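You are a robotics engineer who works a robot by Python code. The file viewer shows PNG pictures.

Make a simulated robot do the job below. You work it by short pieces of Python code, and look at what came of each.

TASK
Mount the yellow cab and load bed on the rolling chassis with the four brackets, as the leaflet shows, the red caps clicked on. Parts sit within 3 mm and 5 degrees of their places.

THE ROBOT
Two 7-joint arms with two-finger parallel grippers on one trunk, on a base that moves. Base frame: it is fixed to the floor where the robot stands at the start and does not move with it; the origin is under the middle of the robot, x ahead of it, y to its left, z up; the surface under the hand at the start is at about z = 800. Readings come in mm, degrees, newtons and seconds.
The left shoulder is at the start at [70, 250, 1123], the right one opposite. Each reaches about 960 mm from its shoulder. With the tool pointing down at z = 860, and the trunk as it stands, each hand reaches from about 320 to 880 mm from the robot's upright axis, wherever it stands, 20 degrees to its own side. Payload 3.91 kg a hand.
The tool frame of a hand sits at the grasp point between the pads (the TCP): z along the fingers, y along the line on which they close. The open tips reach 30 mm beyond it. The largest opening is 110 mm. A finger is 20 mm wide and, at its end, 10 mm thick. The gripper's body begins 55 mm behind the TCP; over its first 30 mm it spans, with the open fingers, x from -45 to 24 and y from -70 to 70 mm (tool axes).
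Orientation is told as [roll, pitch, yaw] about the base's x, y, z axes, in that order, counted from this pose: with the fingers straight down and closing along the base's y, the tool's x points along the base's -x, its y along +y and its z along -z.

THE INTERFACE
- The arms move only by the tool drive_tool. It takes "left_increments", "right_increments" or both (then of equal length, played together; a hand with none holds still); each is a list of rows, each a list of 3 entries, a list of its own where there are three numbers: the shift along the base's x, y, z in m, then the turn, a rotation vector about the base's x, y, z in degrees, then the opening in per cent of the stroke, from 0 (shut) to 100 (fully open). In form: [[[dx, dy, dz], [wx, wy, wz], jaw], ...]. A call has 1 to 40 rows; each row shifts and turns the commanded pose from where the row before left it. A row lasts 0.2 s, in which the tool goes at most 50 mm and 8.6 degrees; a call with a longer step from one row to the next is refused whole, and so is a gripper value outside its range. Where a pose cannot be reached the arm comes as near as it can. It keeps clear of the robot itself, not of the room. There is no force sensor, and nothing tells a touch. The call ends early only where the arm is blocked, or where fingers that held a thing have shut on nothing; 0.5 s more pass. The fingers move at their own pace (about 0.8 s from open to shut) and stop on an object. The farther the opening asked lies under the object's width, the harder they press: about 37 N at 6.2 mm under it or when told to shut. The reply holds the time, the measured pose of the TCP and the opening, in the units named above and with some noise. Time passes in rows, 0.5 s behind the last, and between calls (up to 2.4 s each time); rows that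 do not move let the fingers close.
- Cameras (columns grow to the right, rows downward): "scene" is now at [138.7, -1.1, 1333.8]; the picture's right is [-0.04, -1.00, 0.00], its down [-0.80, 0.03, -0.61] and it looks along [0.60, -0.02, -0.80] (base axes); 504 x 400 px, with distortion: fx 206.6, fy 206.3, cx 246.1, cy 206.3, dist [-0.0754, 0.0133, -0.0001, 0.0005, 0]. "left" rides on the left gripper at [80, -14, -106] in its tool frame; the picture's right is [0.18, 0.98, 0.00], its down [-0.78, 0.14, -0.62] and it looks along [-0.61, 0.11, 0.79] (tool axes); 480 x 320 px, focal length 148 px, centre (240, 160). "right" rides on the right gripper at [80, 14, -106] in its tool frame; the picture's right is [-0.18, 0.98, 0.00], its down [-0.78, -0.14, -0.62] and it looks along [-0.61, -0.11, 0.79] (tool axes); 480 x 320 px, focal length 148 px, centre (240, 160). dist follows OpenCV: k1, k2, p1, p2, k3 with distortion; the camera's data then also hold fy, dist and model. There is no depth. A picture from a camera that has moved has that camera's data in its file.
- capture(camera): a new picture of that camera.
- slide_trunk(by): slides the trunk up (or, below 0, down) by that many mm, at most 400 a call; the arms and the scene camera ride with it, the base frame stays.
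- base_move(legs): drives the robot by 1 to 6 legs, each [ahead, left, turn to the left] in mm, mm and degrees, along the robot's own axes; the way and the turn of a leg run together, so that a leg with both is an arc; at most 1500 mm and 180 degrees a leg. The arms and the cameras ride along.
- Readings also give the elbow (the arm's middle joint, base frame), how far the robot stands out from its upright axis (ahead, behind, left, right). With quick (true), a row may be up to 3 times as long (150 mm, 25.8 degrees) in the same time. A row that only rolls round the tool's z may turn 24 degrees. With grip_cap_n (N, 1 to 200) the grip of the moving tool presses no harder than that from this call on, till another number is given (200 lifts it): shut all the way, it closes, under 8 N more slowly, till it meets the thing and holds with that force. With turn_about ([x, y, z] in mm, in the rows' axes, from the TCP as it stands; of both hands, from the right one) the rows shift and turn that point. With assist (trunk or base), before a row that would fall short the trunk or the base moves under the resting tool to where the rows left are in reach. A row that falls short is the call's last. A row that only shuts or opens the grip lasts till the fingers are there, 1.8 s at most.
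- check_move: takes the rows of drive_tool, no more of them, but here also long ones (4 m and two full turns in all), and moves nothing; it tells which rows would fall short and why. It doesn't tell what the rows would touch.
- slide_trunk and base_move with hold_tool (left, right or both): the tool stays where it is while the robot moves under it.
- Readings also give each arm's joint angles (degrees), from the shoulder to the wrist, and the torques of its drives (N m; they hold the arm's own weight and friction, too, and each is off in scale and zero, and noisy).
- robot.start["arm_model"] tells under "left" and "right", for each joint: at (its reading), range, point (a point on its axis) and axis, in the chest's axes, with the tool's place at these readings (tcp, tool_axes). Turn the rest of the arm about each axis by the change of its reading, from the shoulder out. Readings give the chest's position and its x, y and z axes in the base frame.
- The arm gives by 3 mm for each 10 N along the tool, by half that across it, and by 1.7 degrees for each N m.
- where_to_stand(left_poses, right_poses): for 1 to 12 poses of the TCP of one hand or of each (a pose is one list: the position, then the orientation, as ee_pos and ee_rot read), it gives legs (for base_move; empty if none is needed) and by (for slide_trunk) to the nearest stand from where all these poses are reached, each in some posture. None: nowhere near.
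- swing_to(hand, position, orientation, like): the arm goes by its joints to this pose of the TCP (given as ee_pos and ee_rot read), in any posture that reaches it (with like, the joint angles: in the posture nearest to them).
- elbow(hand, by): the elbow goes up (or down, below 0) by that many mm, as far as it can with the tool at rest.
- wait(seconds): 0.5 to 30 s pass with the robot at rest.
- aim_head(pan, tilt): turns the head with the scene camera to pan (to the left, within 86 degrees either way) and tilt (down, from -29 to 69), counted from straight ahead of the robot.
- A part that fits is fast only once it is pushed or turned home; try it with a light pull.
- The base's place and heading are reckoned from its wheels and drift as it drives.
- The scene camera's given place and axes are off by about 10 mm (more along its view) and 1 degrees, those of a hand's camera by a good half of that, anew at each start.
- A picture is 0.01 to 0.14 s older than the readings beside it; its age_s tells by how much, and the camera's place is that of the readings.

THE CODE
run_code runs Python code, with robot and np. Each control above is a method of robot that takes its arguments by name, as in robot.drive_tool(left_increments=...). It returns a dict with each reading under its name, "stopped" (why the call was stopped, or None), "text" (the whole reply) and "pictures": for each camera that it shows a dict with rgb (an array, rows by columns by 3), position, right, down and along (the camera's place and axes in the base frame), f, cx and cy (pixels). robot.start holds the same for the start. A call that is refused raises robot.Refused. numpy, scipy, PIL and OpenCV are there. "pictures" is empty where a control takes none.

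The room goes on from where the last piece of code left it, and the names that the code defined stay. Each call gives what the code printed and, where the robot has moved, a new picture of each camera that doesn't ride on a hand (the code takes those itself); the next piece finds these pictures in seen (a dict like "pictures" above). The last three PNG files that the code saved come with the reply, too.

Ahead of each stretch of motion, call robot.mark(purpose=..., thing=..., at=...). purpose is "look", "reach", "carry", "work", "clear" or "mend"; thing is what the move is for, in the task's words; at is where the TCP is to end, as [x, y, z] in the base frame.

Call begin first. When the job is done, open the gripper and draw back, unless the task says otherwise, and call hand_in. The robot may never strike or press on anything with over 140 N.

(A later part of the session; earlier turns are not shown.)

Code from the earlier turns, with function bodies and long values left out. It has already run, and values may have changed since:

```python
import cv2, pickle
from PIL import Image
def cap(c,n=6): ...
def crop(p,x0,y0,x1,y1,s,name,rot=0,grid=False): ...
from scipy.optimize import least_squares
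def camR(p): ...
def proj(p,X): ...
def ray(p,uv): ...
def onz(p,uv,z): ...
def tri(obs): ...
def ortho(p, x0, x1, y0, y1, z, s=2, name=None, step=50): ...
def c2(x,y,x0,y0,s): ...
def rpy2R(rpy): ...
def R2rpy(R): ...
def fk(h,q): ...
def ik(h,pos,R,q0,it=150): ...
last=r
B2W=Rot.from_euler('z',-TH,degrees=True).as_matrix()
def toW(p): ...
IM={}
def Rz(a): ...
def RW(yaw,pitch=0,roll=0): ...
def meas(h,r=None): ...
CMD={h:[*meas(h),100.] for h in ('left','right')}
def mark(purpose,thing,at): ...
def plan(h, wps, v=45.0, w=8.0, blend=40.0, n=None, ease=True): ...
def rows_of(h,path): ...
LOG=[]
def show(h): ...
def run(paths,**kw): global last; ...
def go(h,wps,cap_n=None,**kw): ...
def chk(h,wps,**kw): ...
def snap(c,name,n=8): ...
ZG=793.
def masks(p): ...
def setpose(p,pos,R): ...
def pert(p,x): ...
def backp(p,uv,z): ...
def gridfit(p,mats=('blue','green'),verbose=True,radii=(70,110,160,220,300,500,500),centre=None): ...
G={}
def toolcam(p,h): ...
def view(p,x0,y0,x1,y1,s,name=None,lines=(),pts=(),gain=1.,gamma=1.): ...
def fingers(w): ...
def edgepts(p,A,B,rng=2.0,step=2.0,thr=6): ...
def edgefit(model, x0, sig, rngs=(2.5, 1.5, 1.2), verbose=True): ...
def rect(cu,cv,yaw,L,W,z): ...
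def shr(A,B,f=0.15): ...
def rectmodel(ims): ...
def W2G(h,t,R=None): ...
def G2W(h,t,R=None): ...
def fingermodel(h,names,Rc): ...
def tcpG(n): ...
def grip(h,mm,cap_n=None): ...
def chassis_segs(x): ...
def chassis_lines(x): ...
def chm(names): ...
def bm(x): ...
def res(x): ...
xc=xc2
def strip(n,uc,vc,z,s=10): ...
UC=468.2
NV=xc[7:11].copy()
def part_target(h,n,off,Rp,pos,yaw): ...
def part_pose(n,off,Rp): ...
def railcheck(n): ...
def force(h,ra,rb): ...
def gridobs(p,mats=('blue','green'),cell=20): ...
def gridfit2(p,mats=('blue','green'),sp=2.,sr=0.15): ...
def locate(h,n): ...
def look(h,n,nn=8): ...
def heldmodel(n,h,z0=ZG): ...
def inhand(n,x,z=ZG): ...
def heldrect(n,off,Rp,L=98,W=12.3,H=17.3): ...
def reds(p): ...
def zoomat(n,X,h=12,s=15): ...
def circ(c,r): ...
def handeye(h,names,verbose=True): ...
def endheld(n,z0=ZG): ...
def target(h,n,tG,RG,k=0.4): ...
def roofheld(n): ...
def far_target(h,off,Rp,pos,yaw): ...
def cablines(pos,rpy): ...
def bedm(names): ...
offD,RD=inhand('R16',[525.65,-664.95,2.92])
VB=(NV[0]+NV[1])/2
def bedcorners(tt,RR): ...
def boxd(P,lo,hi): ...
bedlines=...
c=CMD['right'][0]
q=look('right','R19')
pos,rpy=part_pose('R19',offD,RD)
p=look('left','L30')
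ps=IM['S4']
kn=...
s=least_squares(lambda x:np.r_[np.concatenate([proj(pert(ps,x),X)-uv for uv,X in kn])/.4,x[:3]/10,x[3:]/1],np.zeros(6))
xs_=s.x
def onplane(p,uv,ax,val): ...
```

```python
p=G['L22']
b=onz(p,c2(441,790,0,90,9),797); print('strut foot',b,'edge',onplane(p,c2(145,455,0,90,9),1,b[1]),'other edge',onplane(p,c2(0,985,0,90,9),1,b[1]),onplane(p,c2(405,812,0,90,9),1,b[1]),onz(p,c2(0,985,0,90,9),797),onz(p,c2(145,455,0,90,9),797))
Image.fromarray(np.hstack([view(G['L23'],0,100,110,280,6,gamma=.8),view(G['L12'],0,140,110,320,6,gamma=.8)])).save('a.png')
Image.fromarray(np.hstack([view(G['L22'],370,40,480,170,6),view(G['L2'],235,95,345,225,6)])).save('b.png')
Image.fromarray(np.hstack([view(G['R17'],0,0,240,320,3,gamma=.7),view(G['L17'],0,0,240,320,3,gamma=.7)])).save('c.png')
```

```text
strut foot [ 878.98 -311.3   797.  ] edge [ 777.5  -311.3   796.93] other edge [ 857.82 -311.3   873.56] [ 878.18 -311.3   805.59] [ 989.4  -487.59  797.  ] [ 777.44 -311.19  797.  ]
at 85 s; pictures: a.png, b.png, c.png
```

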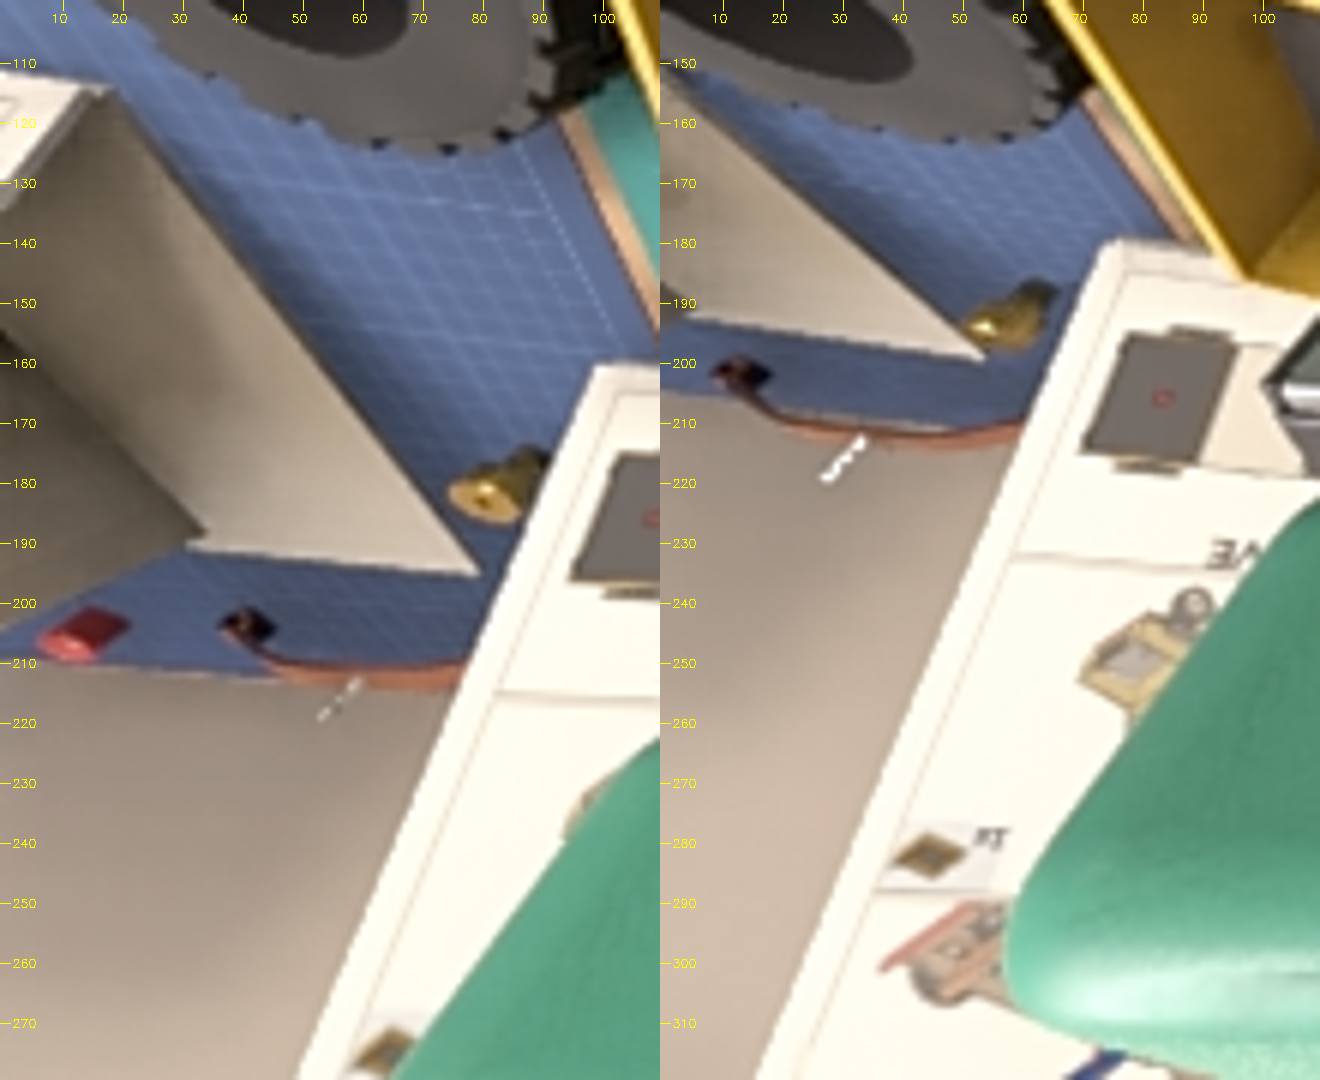

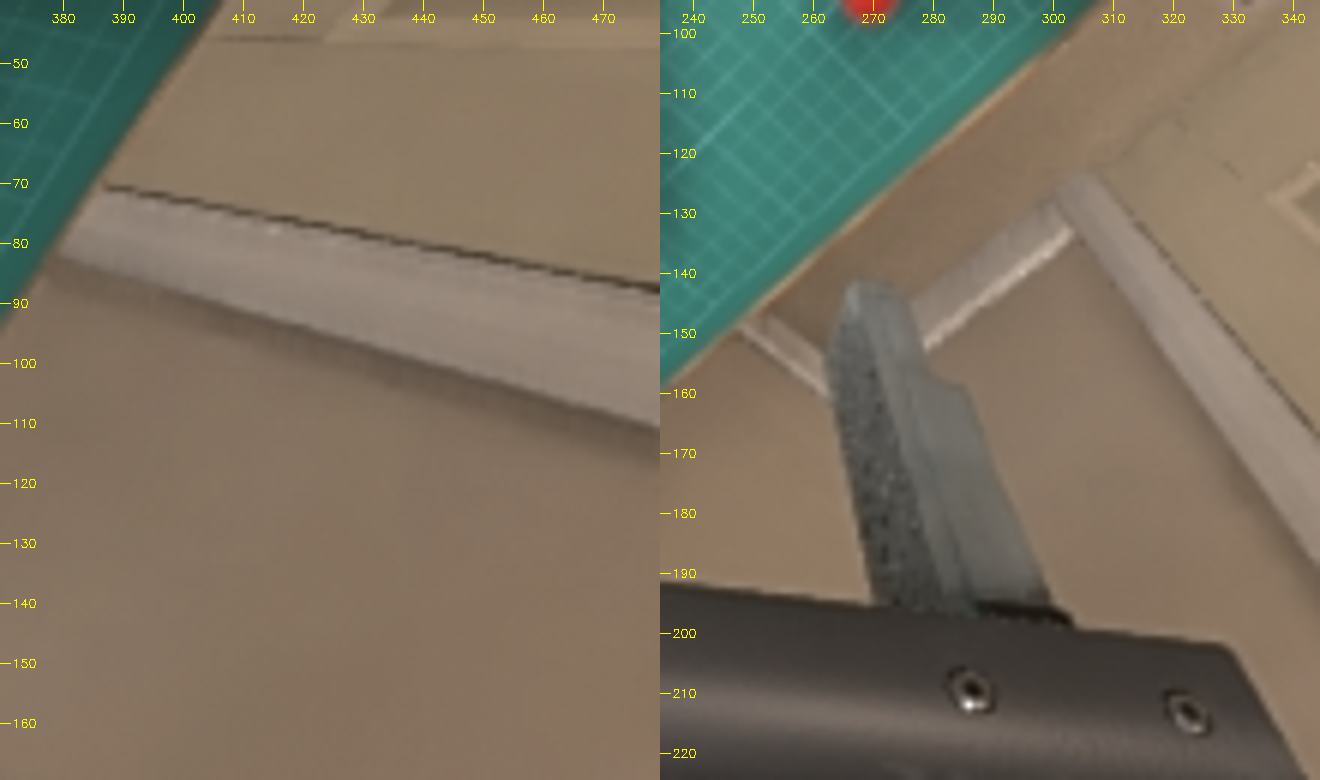

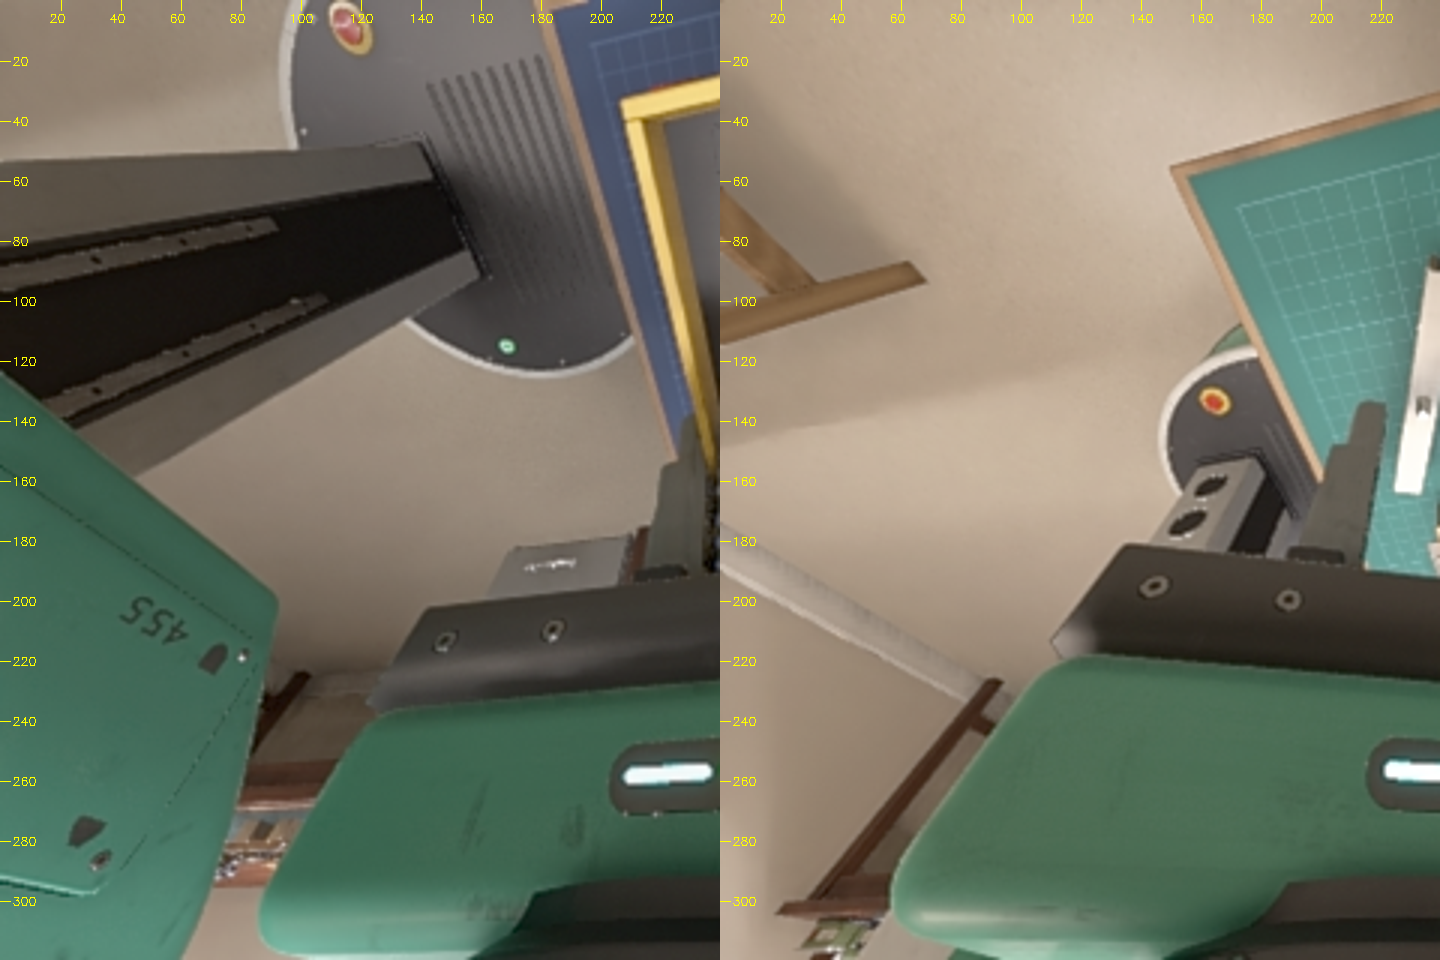

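```python
G['S0']=pert(IM['S0'],xs_)
for n,vr in (('L1',(630,830)),('L0',(520,830)),('L2',(760,800))):
    p=G[n]; us=np.arange(950,1130,4.); X=np.stack(list(np.meshgrid(us,np.linspace(*vr,40),indexing='ij'))+[np.full((len(us),40),-5.4)],-1)
    uv=proj(p,X).astype(np.float32); pr=cv2.remap(p['rgb'].astype(np.float32),uv[...,0],uv[...,1],cv2.INTER_CUBIC).mean(1)[:,2]
    print(n,p['position'],' '.join(f'{u:.0f}:{b:.0f}' for u,b in zip(us,pr)))
def armG(h,r,q=None):
    q=r[h+'_joint angles'] if q is None else q
    p,R,pts,axs=fk(h,q); C=B2W@np.array(r['chest axes']).T; c=B2W@np.array(r['chest position'])
    d=meas(h,r)[0]+np.array([4.5,-1.5,-5.4])-(C@p+c)
    return pts@C.T+c+d,axs@C.T,C@p+c+d,C@R
def ring(c,a,r):
    a=a/np.linalg.norm(a); e=np.cross(a,[0.3,0.5,0.8]); e/=np.linalg.norm(e); f=np.cross(a,e); return [c+r*(e*np.cos(t)+f*np.sin(t)) for t in np.linspace(0,2*np.pi,33)]
def armlines(h,r):
    pts,axs,t,R=armG(h,r); w=pts[5]; L=[ring(w+s*30*axs[5],axs[5],42) for s in (-1,1)]
    for d in (70,130,190,260): L.append(ring(w+axs[4]*d*np.sign(axs[4]@(pts[3]-w)),axs[4],42))
    L+= [ring(t-R[:,2]*d,R[:,2],36) for d in (115,135)]
    return L
rS3=[l for l in LOG if l['t']==31.3][0]; rS2=LOG[0]
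view(G['S3'],170,110,380,240,7,'a.png',lines=armlines('left',rS3))
view(G['S2'],220,40,440,170,7,'b.png',lines=armlines('right',rS2))
view(G['S4'],220,100,440,270,6,'c.png',lines=armlines('right',LOG[-1]));
```

```text
L1 [ 389.78  135.11 1277.36] 950:72 954:71 958:70 962:70 966:69 970:68 974:68 978:69 982:72 986:78 990:86 994:92 998:94 1002:94 1006:93 1010:92 1014:91 1018:91 1022:92 1026:96 1030:105 1034:113 1038:114 1042:104 1046:88 1050:76 1054:72 1058:75 1062:79 1066:80 1070:80 1074:80 1078:79 1082:79 1086:79 1090:79 1094:79 1098:80 1102:81 1106:82 1110:82 1114:82 1118:82 1122:82 1126:83
L0 [ 412.56  231.97 1277.84] 950:72 954:71 958:70 962:70 966:69 970:69 974:68 978:69 982:74 986:82 990:90 994:94 998:95 1002:95 1006:94 1010:93 1014:92 1018:91 1022:94 1026:103 1030:112 1034:113 1038:103 1042:86 1046:75 1050:75 1054:81 1058:84 1062:85 1066:85 1070:85 1074:84 1078:84 1082:84 1086:84 1090:85 1094:85 1098:86 1102:86 1106:87 1110:87 1114:88 1118:88 1122:89 1126:89
L2 [ 535.85  153.34 1093.4 ] 950:80 954:79 958:77 962:77 966:76 970:76 974:74 978:74 982:76 986:82 990:92 994:100 998:104 1002:104 1006:103 1010:101 1014:100 1018:99 1022:103 1026:112 1030:121 1034:124 1038:115 1042:98 1046:83 1050:77 1054:79 1058:83 1062:86 1066:86 1070:86 1074:86 1078:86 1082:86 1086:87 1090:87 1094:87 1098:87 1102:87 1106:88 1110:88 1114:88 1118:88 1122:88 1126:88
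at 85 s; pictures: a.png, b.png, c.png
```

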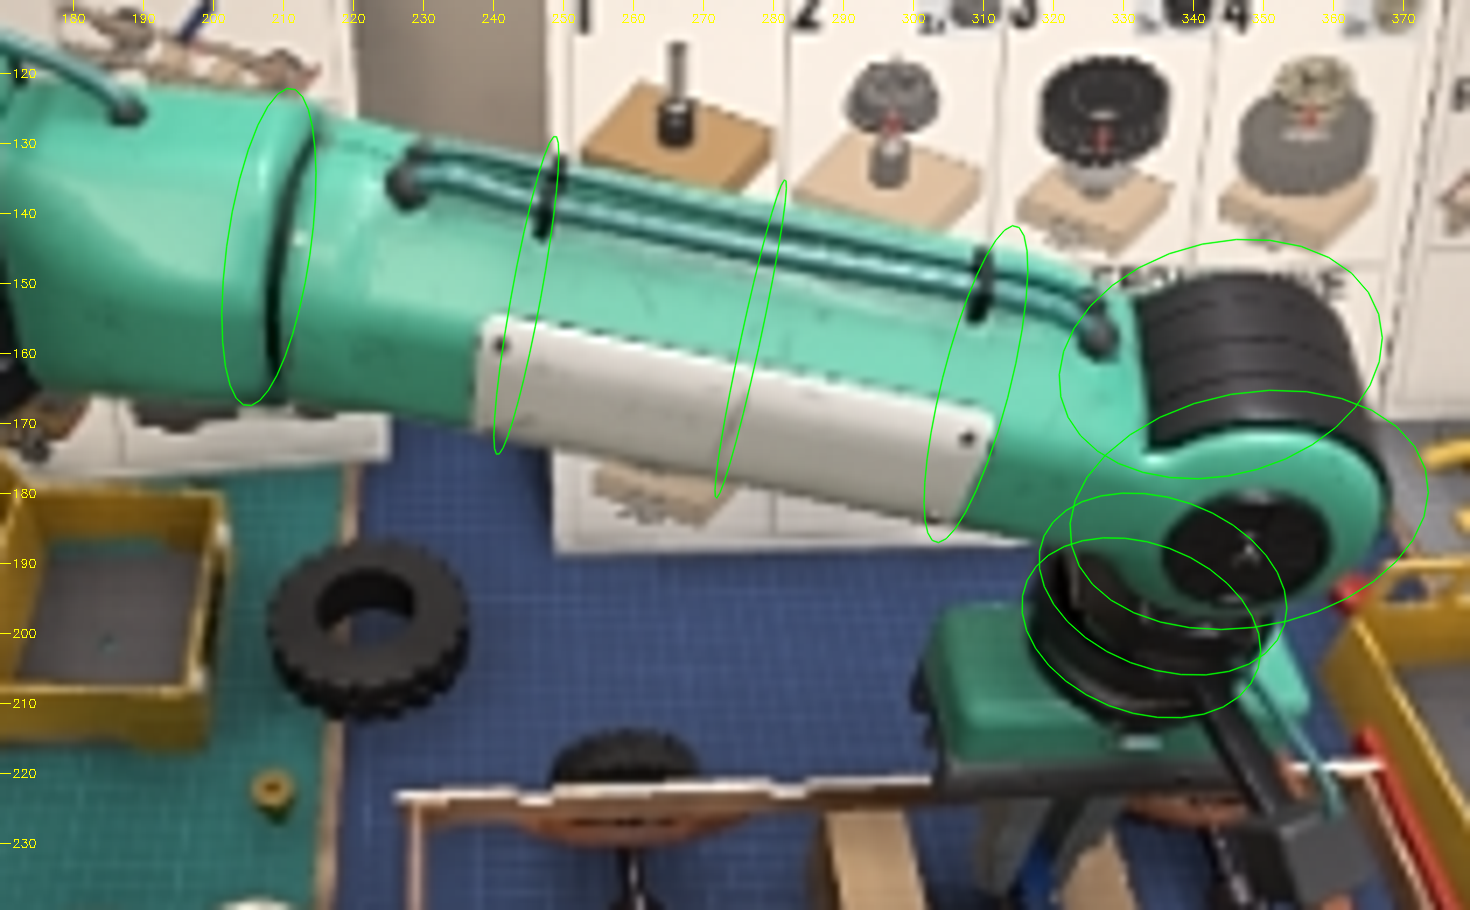

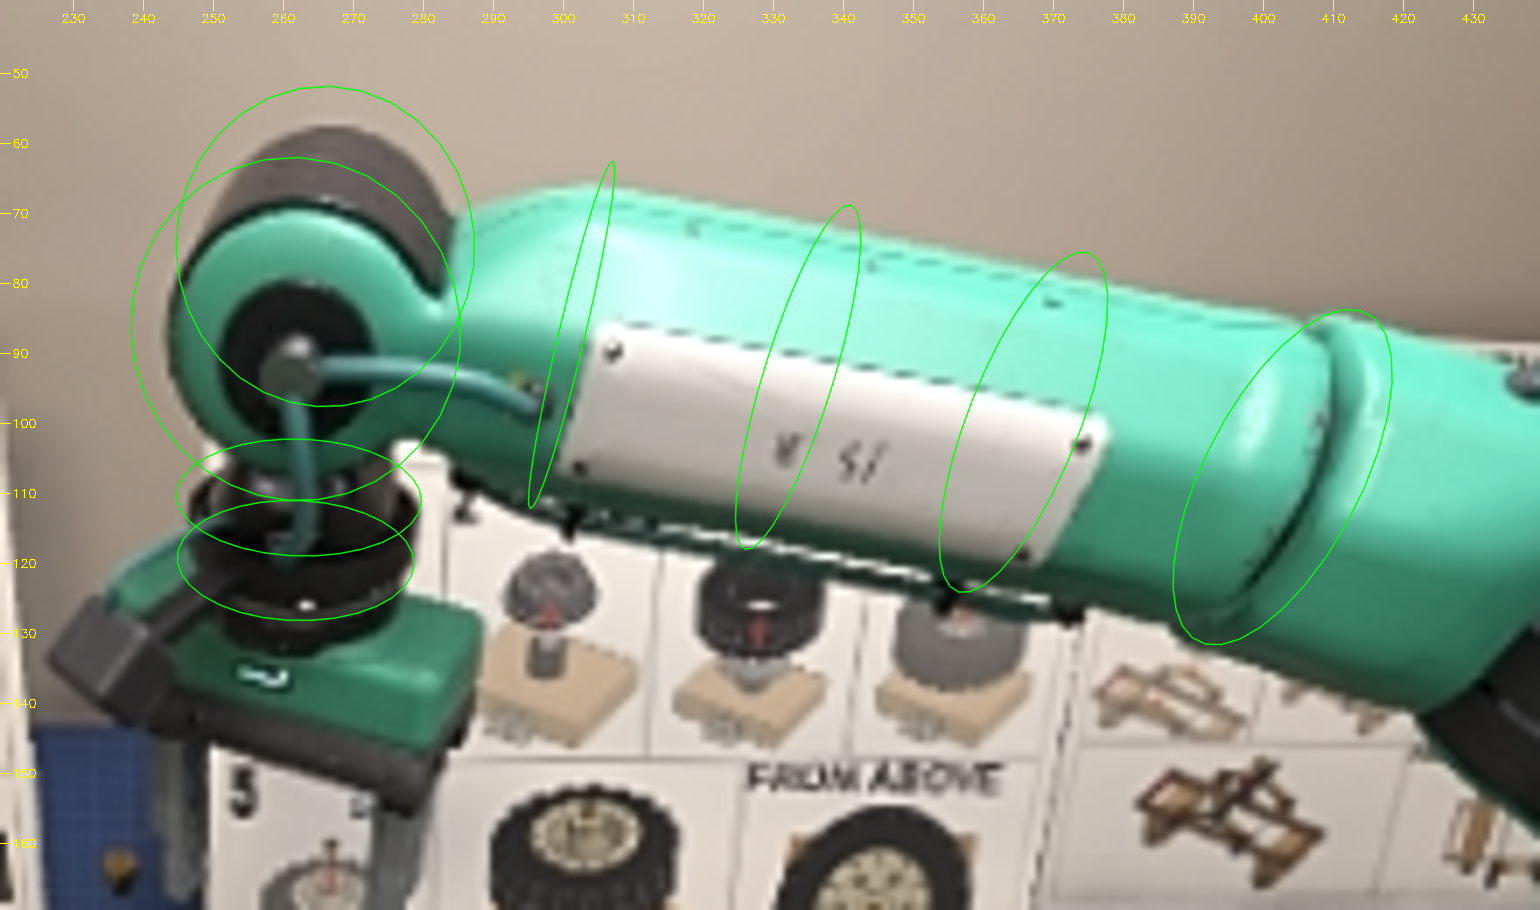

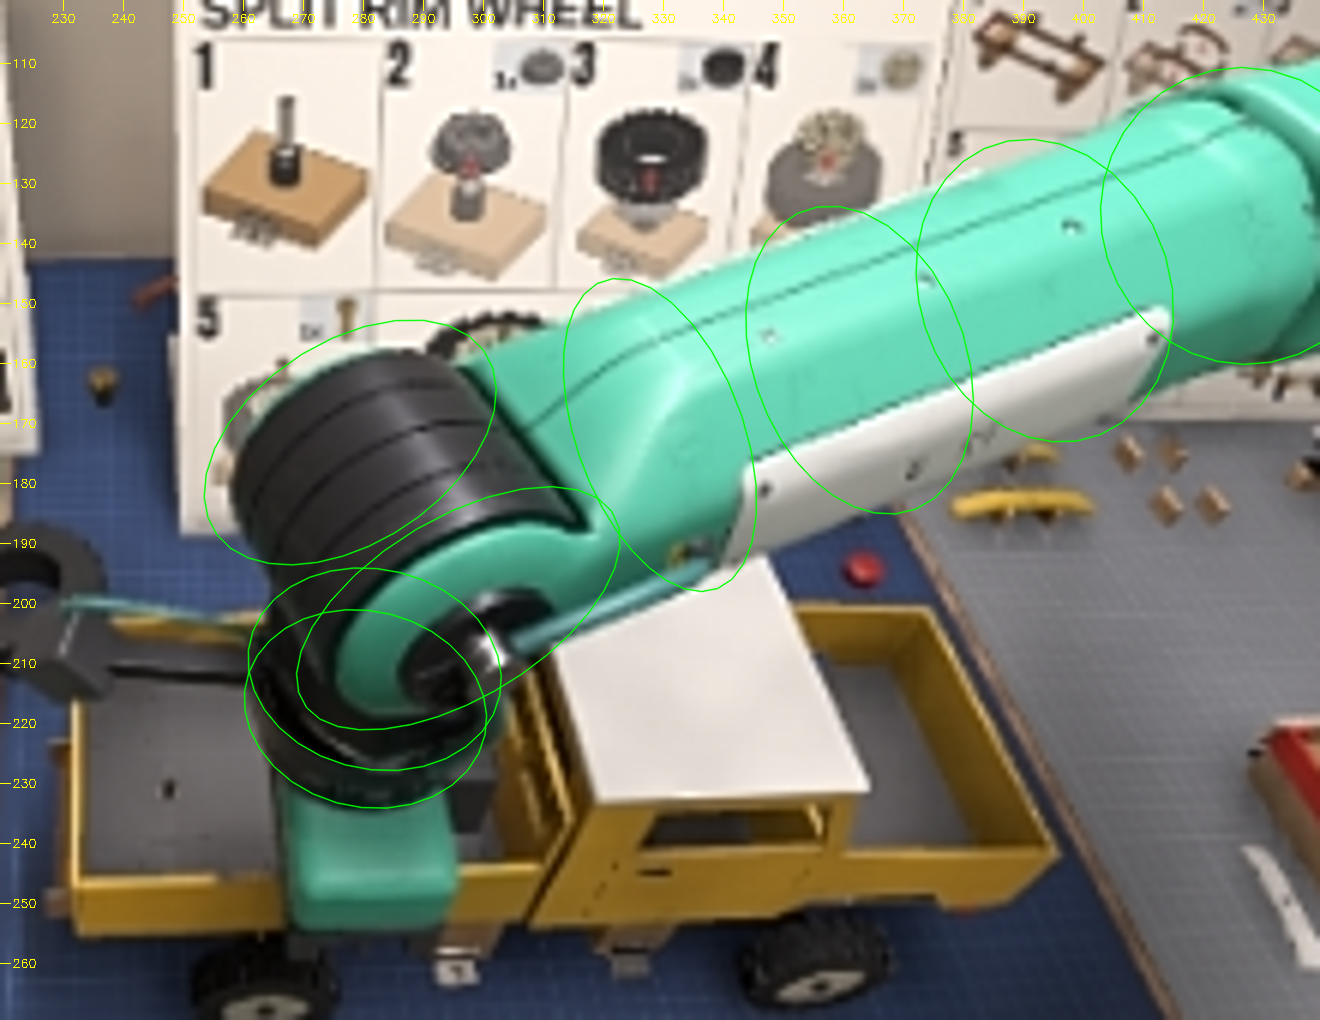

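```python
def capmodel(names,z0=ZG):
    def m(x):
        out=[]
        for n in names:
            p=G[n]; az=np.arctan2(p['position'][1]-x[1],p['position'][0]-x[0])
            def seg(a,z):
                e=np.array([np.cos(a),np.sin(a),0]); t=np.array([-e[1],e[0],0]); c=np.array([x[0],x[1],z])+e*x[2]; return (p,c-1.6*t,c+1.6*t)
            out+=[seg(az+np.pi+d,z0+x[3]) for d in np.radians([-80,-55,-28,0,28,55,80])]
            out+=[seg(az+d,z0) for d in np.radians([-60,-30,0,30,60])]
        return out
    return m
def caplines(x,z0=ZG): return [circ([x[0],x[1],z0],x[2]),circ([x[0],x[1],z0+x[3]],x[2])]
xc1=edgefit(capmodel(['L2','L3','L12','L17','L22']),[552.5,244,8,12],[3,3,1,3],rngs=(2,1.2,1))
xc2_=edgefit(capmodel(['L27','L30','L24','L1']),[426,13.5,xc1[2],xc1[3]],[3,3,.1,.1],rngs=(2,1.2,1))
xc3=edgefit(capmodel(['L22','L23']),[951.4,-395.3,xc1[2],xc1[3]],[3,3,.1,.1],rngs=(2,1.2,1))
def zl(n,x,h=12,s=15,z0=ZG):
    p=G[n]; u,v=np.round(proj(p,[x[0],x[1],z0+6])).astype(int); u=int(np.clip(u,h,p['rgb'].shape[1]-h)); v=int(np.clip(v,h,p['rgb'].shape[0]-h)); return view(p,u-h,v-h,u+h,v+h,s,lines=caplines(x,z0))
Image.fromarray(np.vstack([np.hstack([zl(n,xc1) for n in ('L2','L3','L12','L17')]),np.hstack([zl('L30',xc2_),zl('L24',xc2_),zl('L22',xc3),zl('L23',xc3)])])).save('a.png')
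```

```text
fit [552.34 245.     7.45  13.84] sd [0.06 0.07 0.05 0.17] n 121 med 0.62
fit [426.93  12.86   7.42  13.83] sd [0.09 0.1  0.06 0.1 ] n 95 med 0.55
fit [ 949.09 -393.37    7.47   13.88] sd [0.36 0.4  0.1  0.1 ] n 36 med 0.44
at 85 s; pictures: a.png
```

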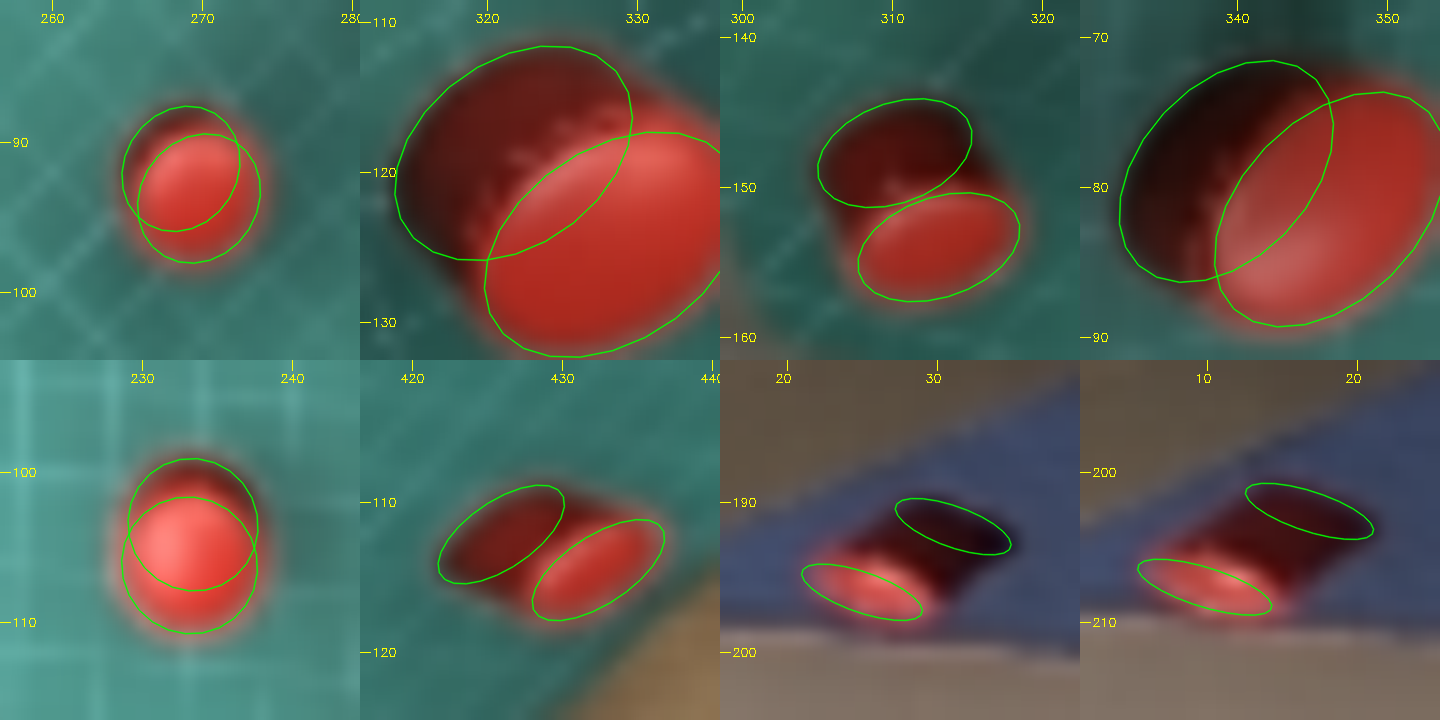

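```python
c=CMD['right'][0]; Rc=CMD['right'][1]
mark('clear','load bed',c+[0,0,60])
run({'right':[(c+[0,0,1.5],Rc,24/1.1)]*2})
t,R=target('left','L30',[xc2_[0],xc2_[1],826.5],0,k=0.7)
mark('reach','red cap',t)
c=CMD['right'][0]
pr=plan('right',[(c+[0,0,125],None,30),([520,-545,1060],None,50)],blend=40)
pl=plan('left',[(t+[0,0,50],R,30),(t,R,28)],v=30,blend=30,n=len(pr))
run({'left':pl,'right':pr})
grip('left',0,37)
p=look('left','L31')
xh=edgefit(capmodel(['L31']),np.r_[tcpG('L31')[0][:2]*[0,1]+[xc2_[0],0],xc1[2:]],[3,3,.1,.1],rngs=(2,1.2,1))
view(p,205,115,265,175,18,'a.png',lines=caplines(xh),gamma=.7)
q=look('right','R20'); view(q,0,0,480,240,3,'b.png',lines=cablines(np.array([UC,NV[3],872]),[0,0,0]));
```

```text
right t 85.3 pos [ 400.26 -265.64  923.8 ] rpy [  0.4   0.  -90. ] err [ 1.15 -2.03 -0.27] w 23.7 
   q [98.1, 28.1, -98.9, 136.3, -89.3, 81.5, 17.8] tau [20.61, -0.65, 5.87, -2.66, -0.05, -0.02, 0.05] stopped None
left t 88.7 pos [423.76  13.88 831.7 ] rpy [ 0.  -0.2  0.2] err [-0.01 -1.56 -0.55] w 28.3 
   q [85.2, 56.2, -105.5, 138.4, 73.2, -79.2, 84.0] tau [15.75, 0.7, 7.58, 1.87, 0.14, -0.03, -0.01] stopped None
right t 88.7 pos [ 521.02 -545.8  1057.8 ] rpy [  0.4  -0.2 -89.9] err [ 1.02 -0.8  -2.2 ] w 48.5 
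   q [106.9, 70.0, -88.6, 120.4, -76.7, 101.7, -38.0] tau [14.59, -6.4, 6.55, -4.03, 0.03, -0.11, 0.07] stopped None
left t 89.3 pos [423.59  13.62 832.  ] rpy [ 0.1 -0.1  0.2] err [-0.19 -1.82 -0.25] w 14.3 
   q [85.3, 56.2, -105.4, 138.4, 73.3, -79.2, 84.1] tau [16.28, -0.27, 7.56, 2.45, 0.13, -0.06, -0.01] stopped None
gridfit n 193 med 0.1 d [-0.37  0.39  0.53 -0.16  0.04 -0.06] sd [0.05 0.06 0.04 0.01 0.02 0.01]
L31 tcpG [426.73  11.83 826.9 ] [-0.06 -0.04  0.15]
fit [427.1   11.95   7.4   13.81] sd [0.1  0.1  0.06 0.1 ] n 28 med 0.22
gridfit n 46 med 0.1 d [-0.12 -0.72 -0.23  0.01 -0.1   0.06] sd [0.84 0.78 0.38 0.12 0.13 0.05]
R20 tcpG [ 526.19 -547.32 1052.13] [  0.52  -0.2  -89.89]
at 89 s; pictures: scene, a.png, b.png
```

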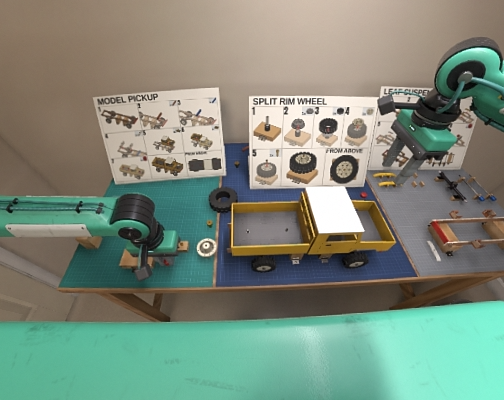

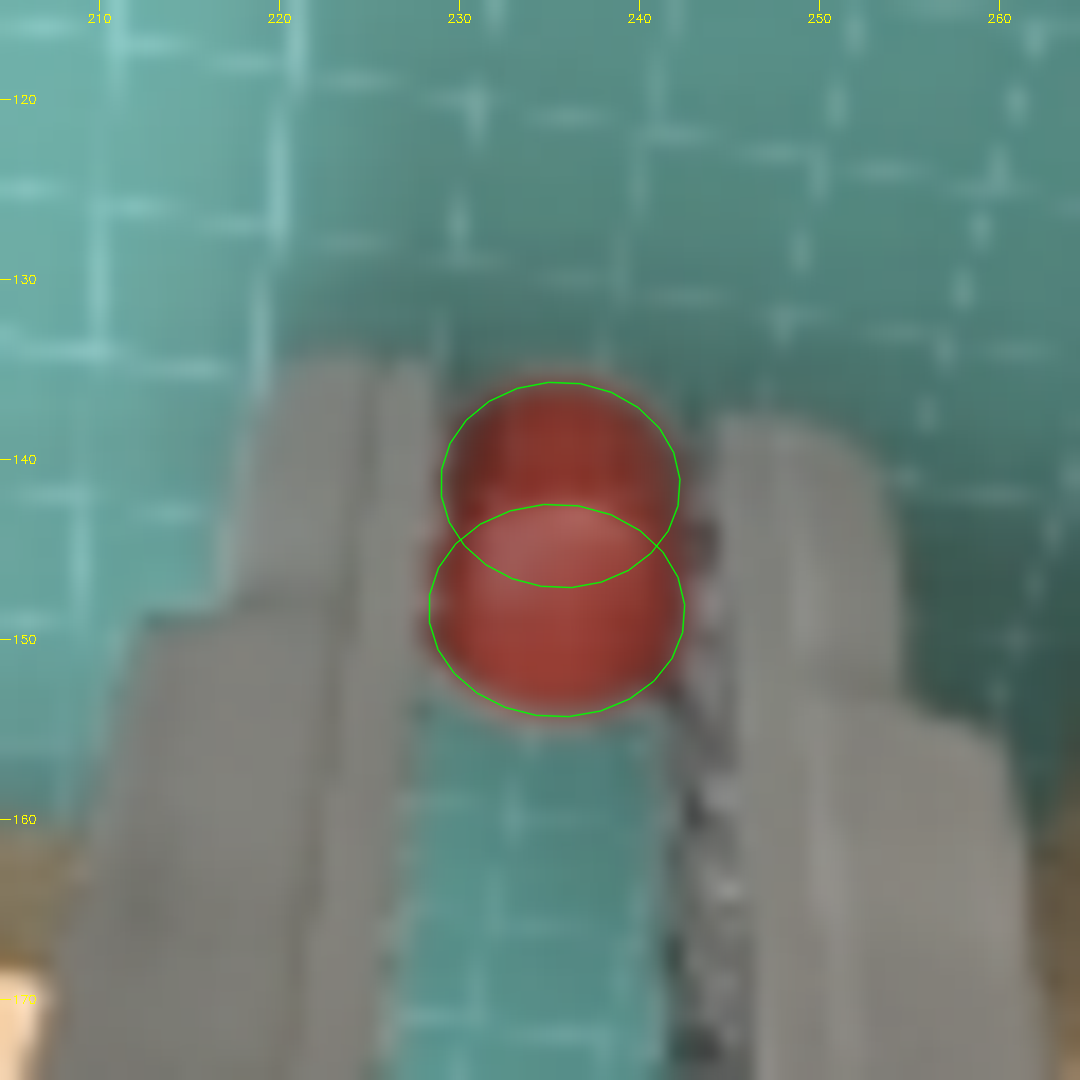

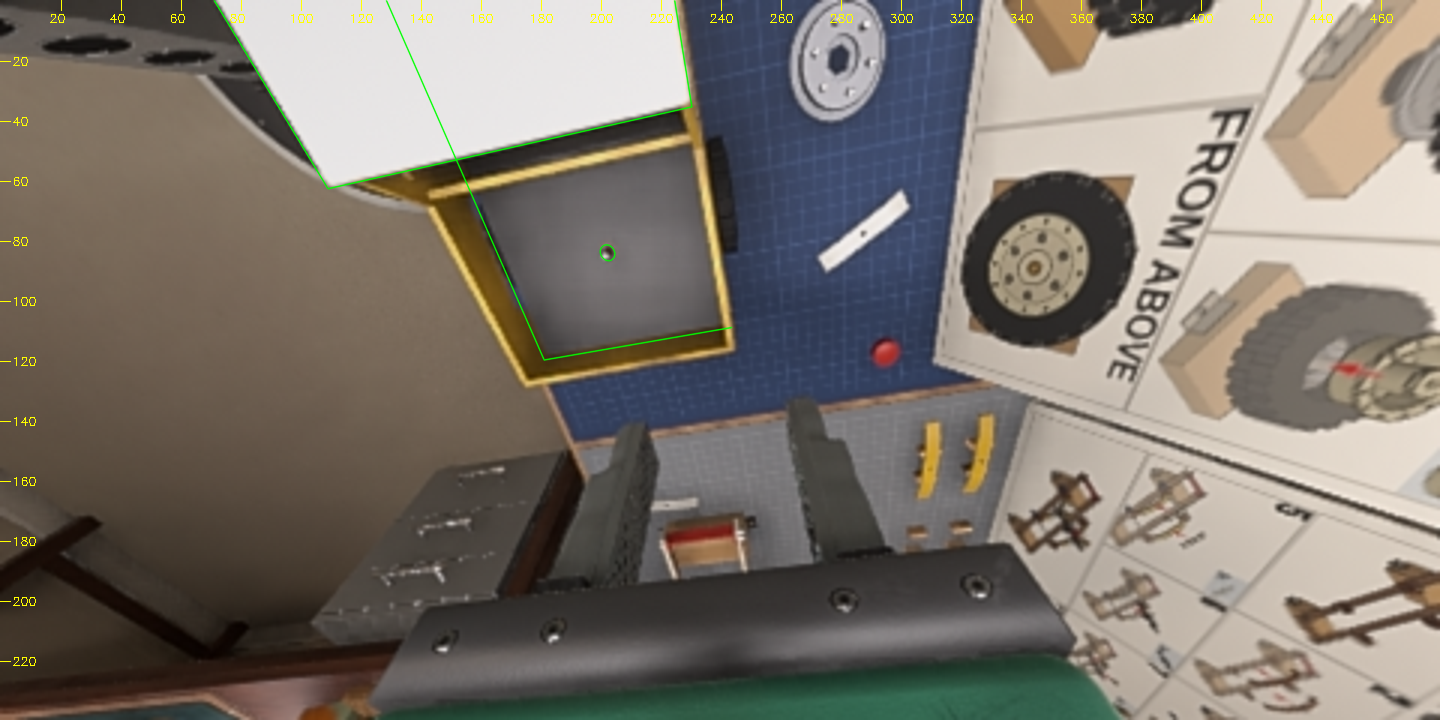

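```python
offK,RK=inhand('L31',[xh[0],xh[1],0])
t,R=far_target('left',offK,RK,[UC,NV[0],907],0)
mark('carry','red cap',t-[0,0,24])
c=CMD['left'][0]
go('left',[(c+[0,0,95],None,None),([445,-90,988],R,None),([t[0],t[1]+3,988],R,None),(t,R,None)],blend=30,v=42)
p=look('left','L32'); pos,rpy=part_pose('L32',offK,RK); print(pos,rpy)
def postlines(v,z0,u=UC): return [circ([u,v,z0+3],3.8),circ([u,v,z0+11],1.7)]
view(p,205,110,265,170,18,'a.png',lines=caplines([pos[0],pos[1],7.45,13.8],pos[2])+postlines(NV[0],880),gamma=.7)
view(p,0,0,480,240,3,'b.png',lines=bedlines(np.array([UC,VB,880]),[0,0,-90])+cablines(np.array([UC,NV[3],872]),[0,0,0])[:1]);
```

```text
in hand [-0.34  0.15 33.9 ] [-0.06  0.04  0.15]
left t 92.6 pos [ 463.06 -210.68  947.4 ] rpy [ 0.1 -0.1  0.2] err [-1.47 -0.96  1.1 ] w 14.3 
   q [98.4, 18.0, -95.2, 119.6, 95.4, -83.8, 100.9] tau [22.09, 0.89, 9.87, -0.68, 0.16, -0.04, -0.11] stopped None
gridfit n 136 med 0.1 d [ 0.66  0.19  0.45 -0.15 -0.01 -0.08] sd [0.19 0.11 0.06 0.02 0.04 0.01]
L32 tcpG [ 467.43 -212.65  942.29] [-0.05 -0.09  0.13]
[ 467.82 -212.52  908.39] [ 0.01 -0.05 -0.02]
at 93 s; pictures: scene, a.png, b.png
```

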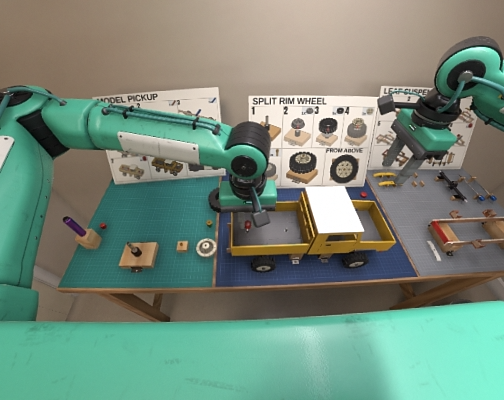

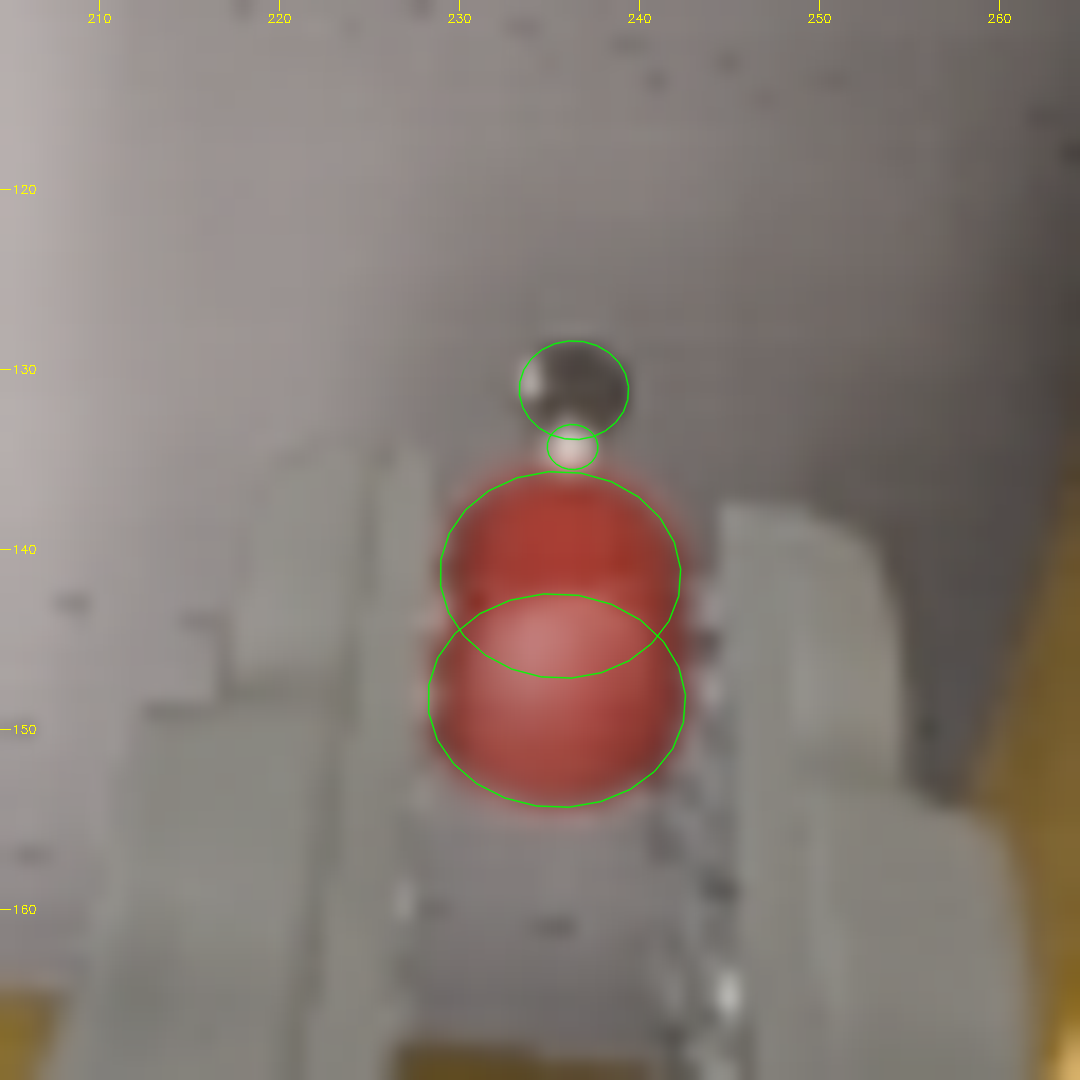

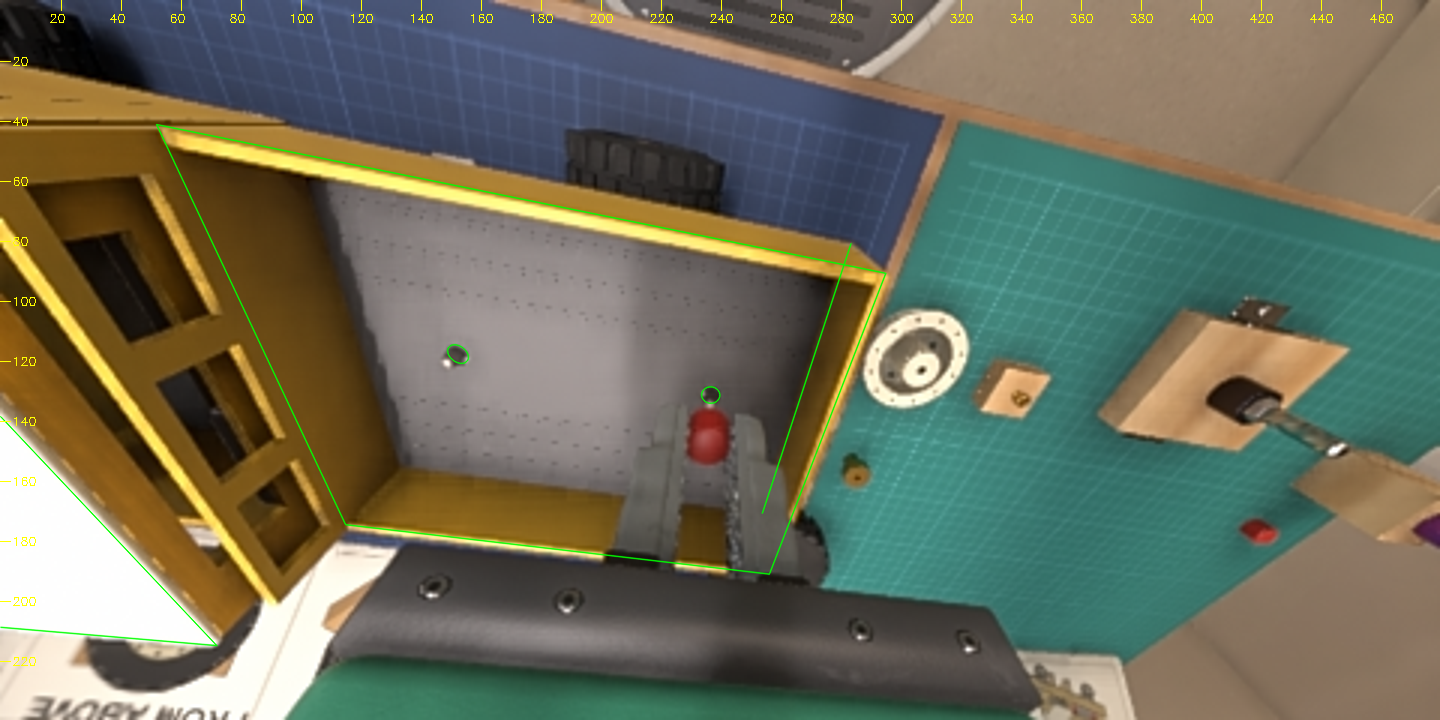

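```python
t1,R=part_target('left','L32',offK,RK,[UC,NV[0],895],0)
t2,R=part_target('left','L32',offK,RK,[UC,NV[0],886.5],0)
r0=LOG[-1]
go('left',[(t1,R,None),(t2,R,None)],v=6,blend=2)
p=look('left','L33'); pos,rpy=part_pose('L33',offK,RK); print(pos,rpy,force('left',r0,LOG[-1]))
view(p,205,110,265,170,14,'a.png',lines=caplines([pos[0],pos[1],7.45,13.8],pos[2]),gamma=.7);
```

```text
left t 93.9 pos [ 464.37 -210.83  926.1 ] rpy [ 0.1 -0.1  0.2] err [-0.41 -1.49  1.14] w 14.3 
   q [96.5, 17.9, -96.9, 119.7, 92.7, -82.7, 101.2] tau [22.22, 0.05, 9.2, -0.4, 0.08, 0.06, -0.04] stopped None
gridfit n 140 med 0.1 d [-0.37  0.87 -0.26 -0.13  0.03 -0.07] sd [0.15 0.1  0.05 0.02 0.04 0.01]
L33 tcpG [ 467.62 -212.07  920.22] [-0.04 -0.05  0.15]
[ 467.99 -211.94  886.32] [ 0.02 -0.01 -0.  ] [-0.64 -0.81 -0.93]
at 94 s; pictures: scene, a.png
```

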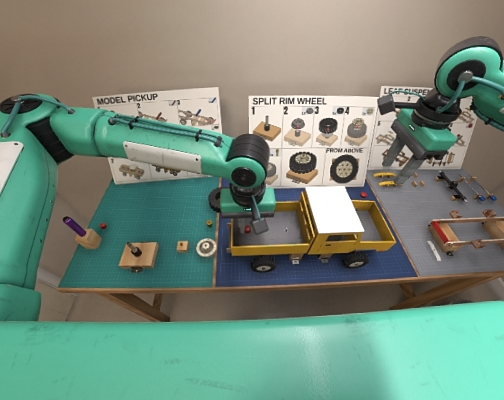

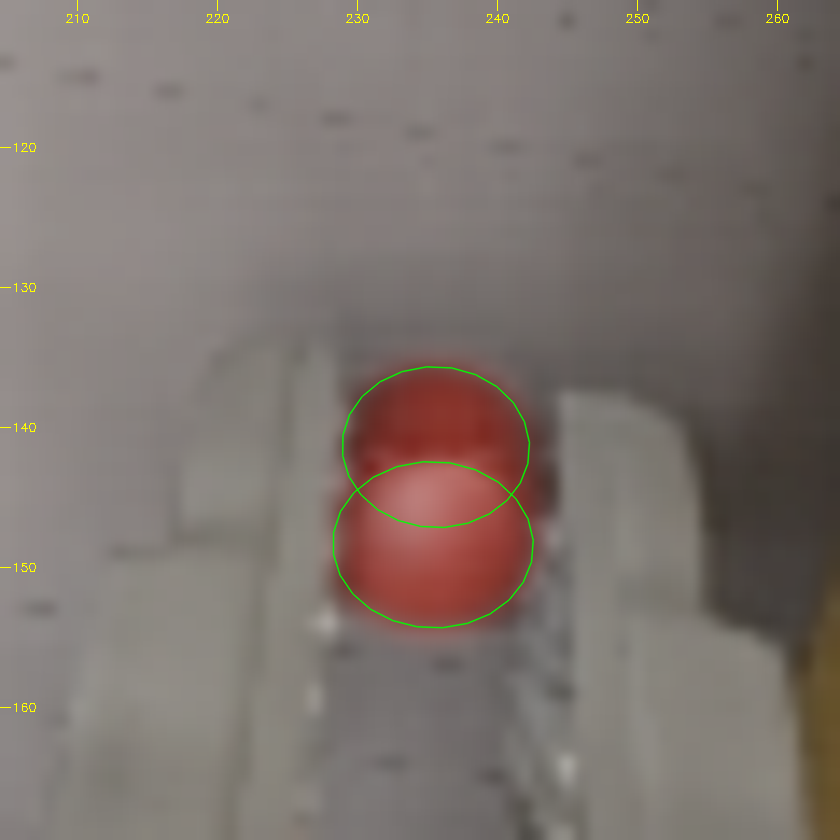

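```python
c=CMD['left'][0]
mark('work','red cap',c-[0,0,3.3])
go('left',[(c+[0,0,-9.5],None,None)],v=3.5)
p=look('left','L34'); pos,rpy=part_pose('L34',offK,RK); print(pos,rpy,force('left',r0,LOG[-1]))
view(p,205,110,265,170,14,'a.png',lines=caplines([pos[0],pos[1],7.45,13.8],pos[2]),gamma=.7);
```

```text
left t 95.0 pos [ 465.47 -210.2   921.2 ] rpy [ 0.1 -0.2  0.2] err [ 0.69 -0.85  5.74] w 14.3 
   q [96.1, 17.8, -97.2, 119.5, 92.0, -82.5, 101.1] tau [15.74, -1.1, 3.69, -0.79, -0.03, 0.34, -0.04] stopped None
gridfit n 142 med 0.1 d [-1.21  0.12  1.04 -0.16 -0.04 -0.07] sd [0.15 0.1  0.05 0.01 0.03 0.01]
L34 tcpG [ 468.   -212.23  916.71] [-0.06 -0.21  0.15]
[ 468.47 -212.11  882.82] [ 0.   -0.18 -0.  ] [  0.42  -3.91 -19.75]
at 95 s; pictures: scene, a.png
```

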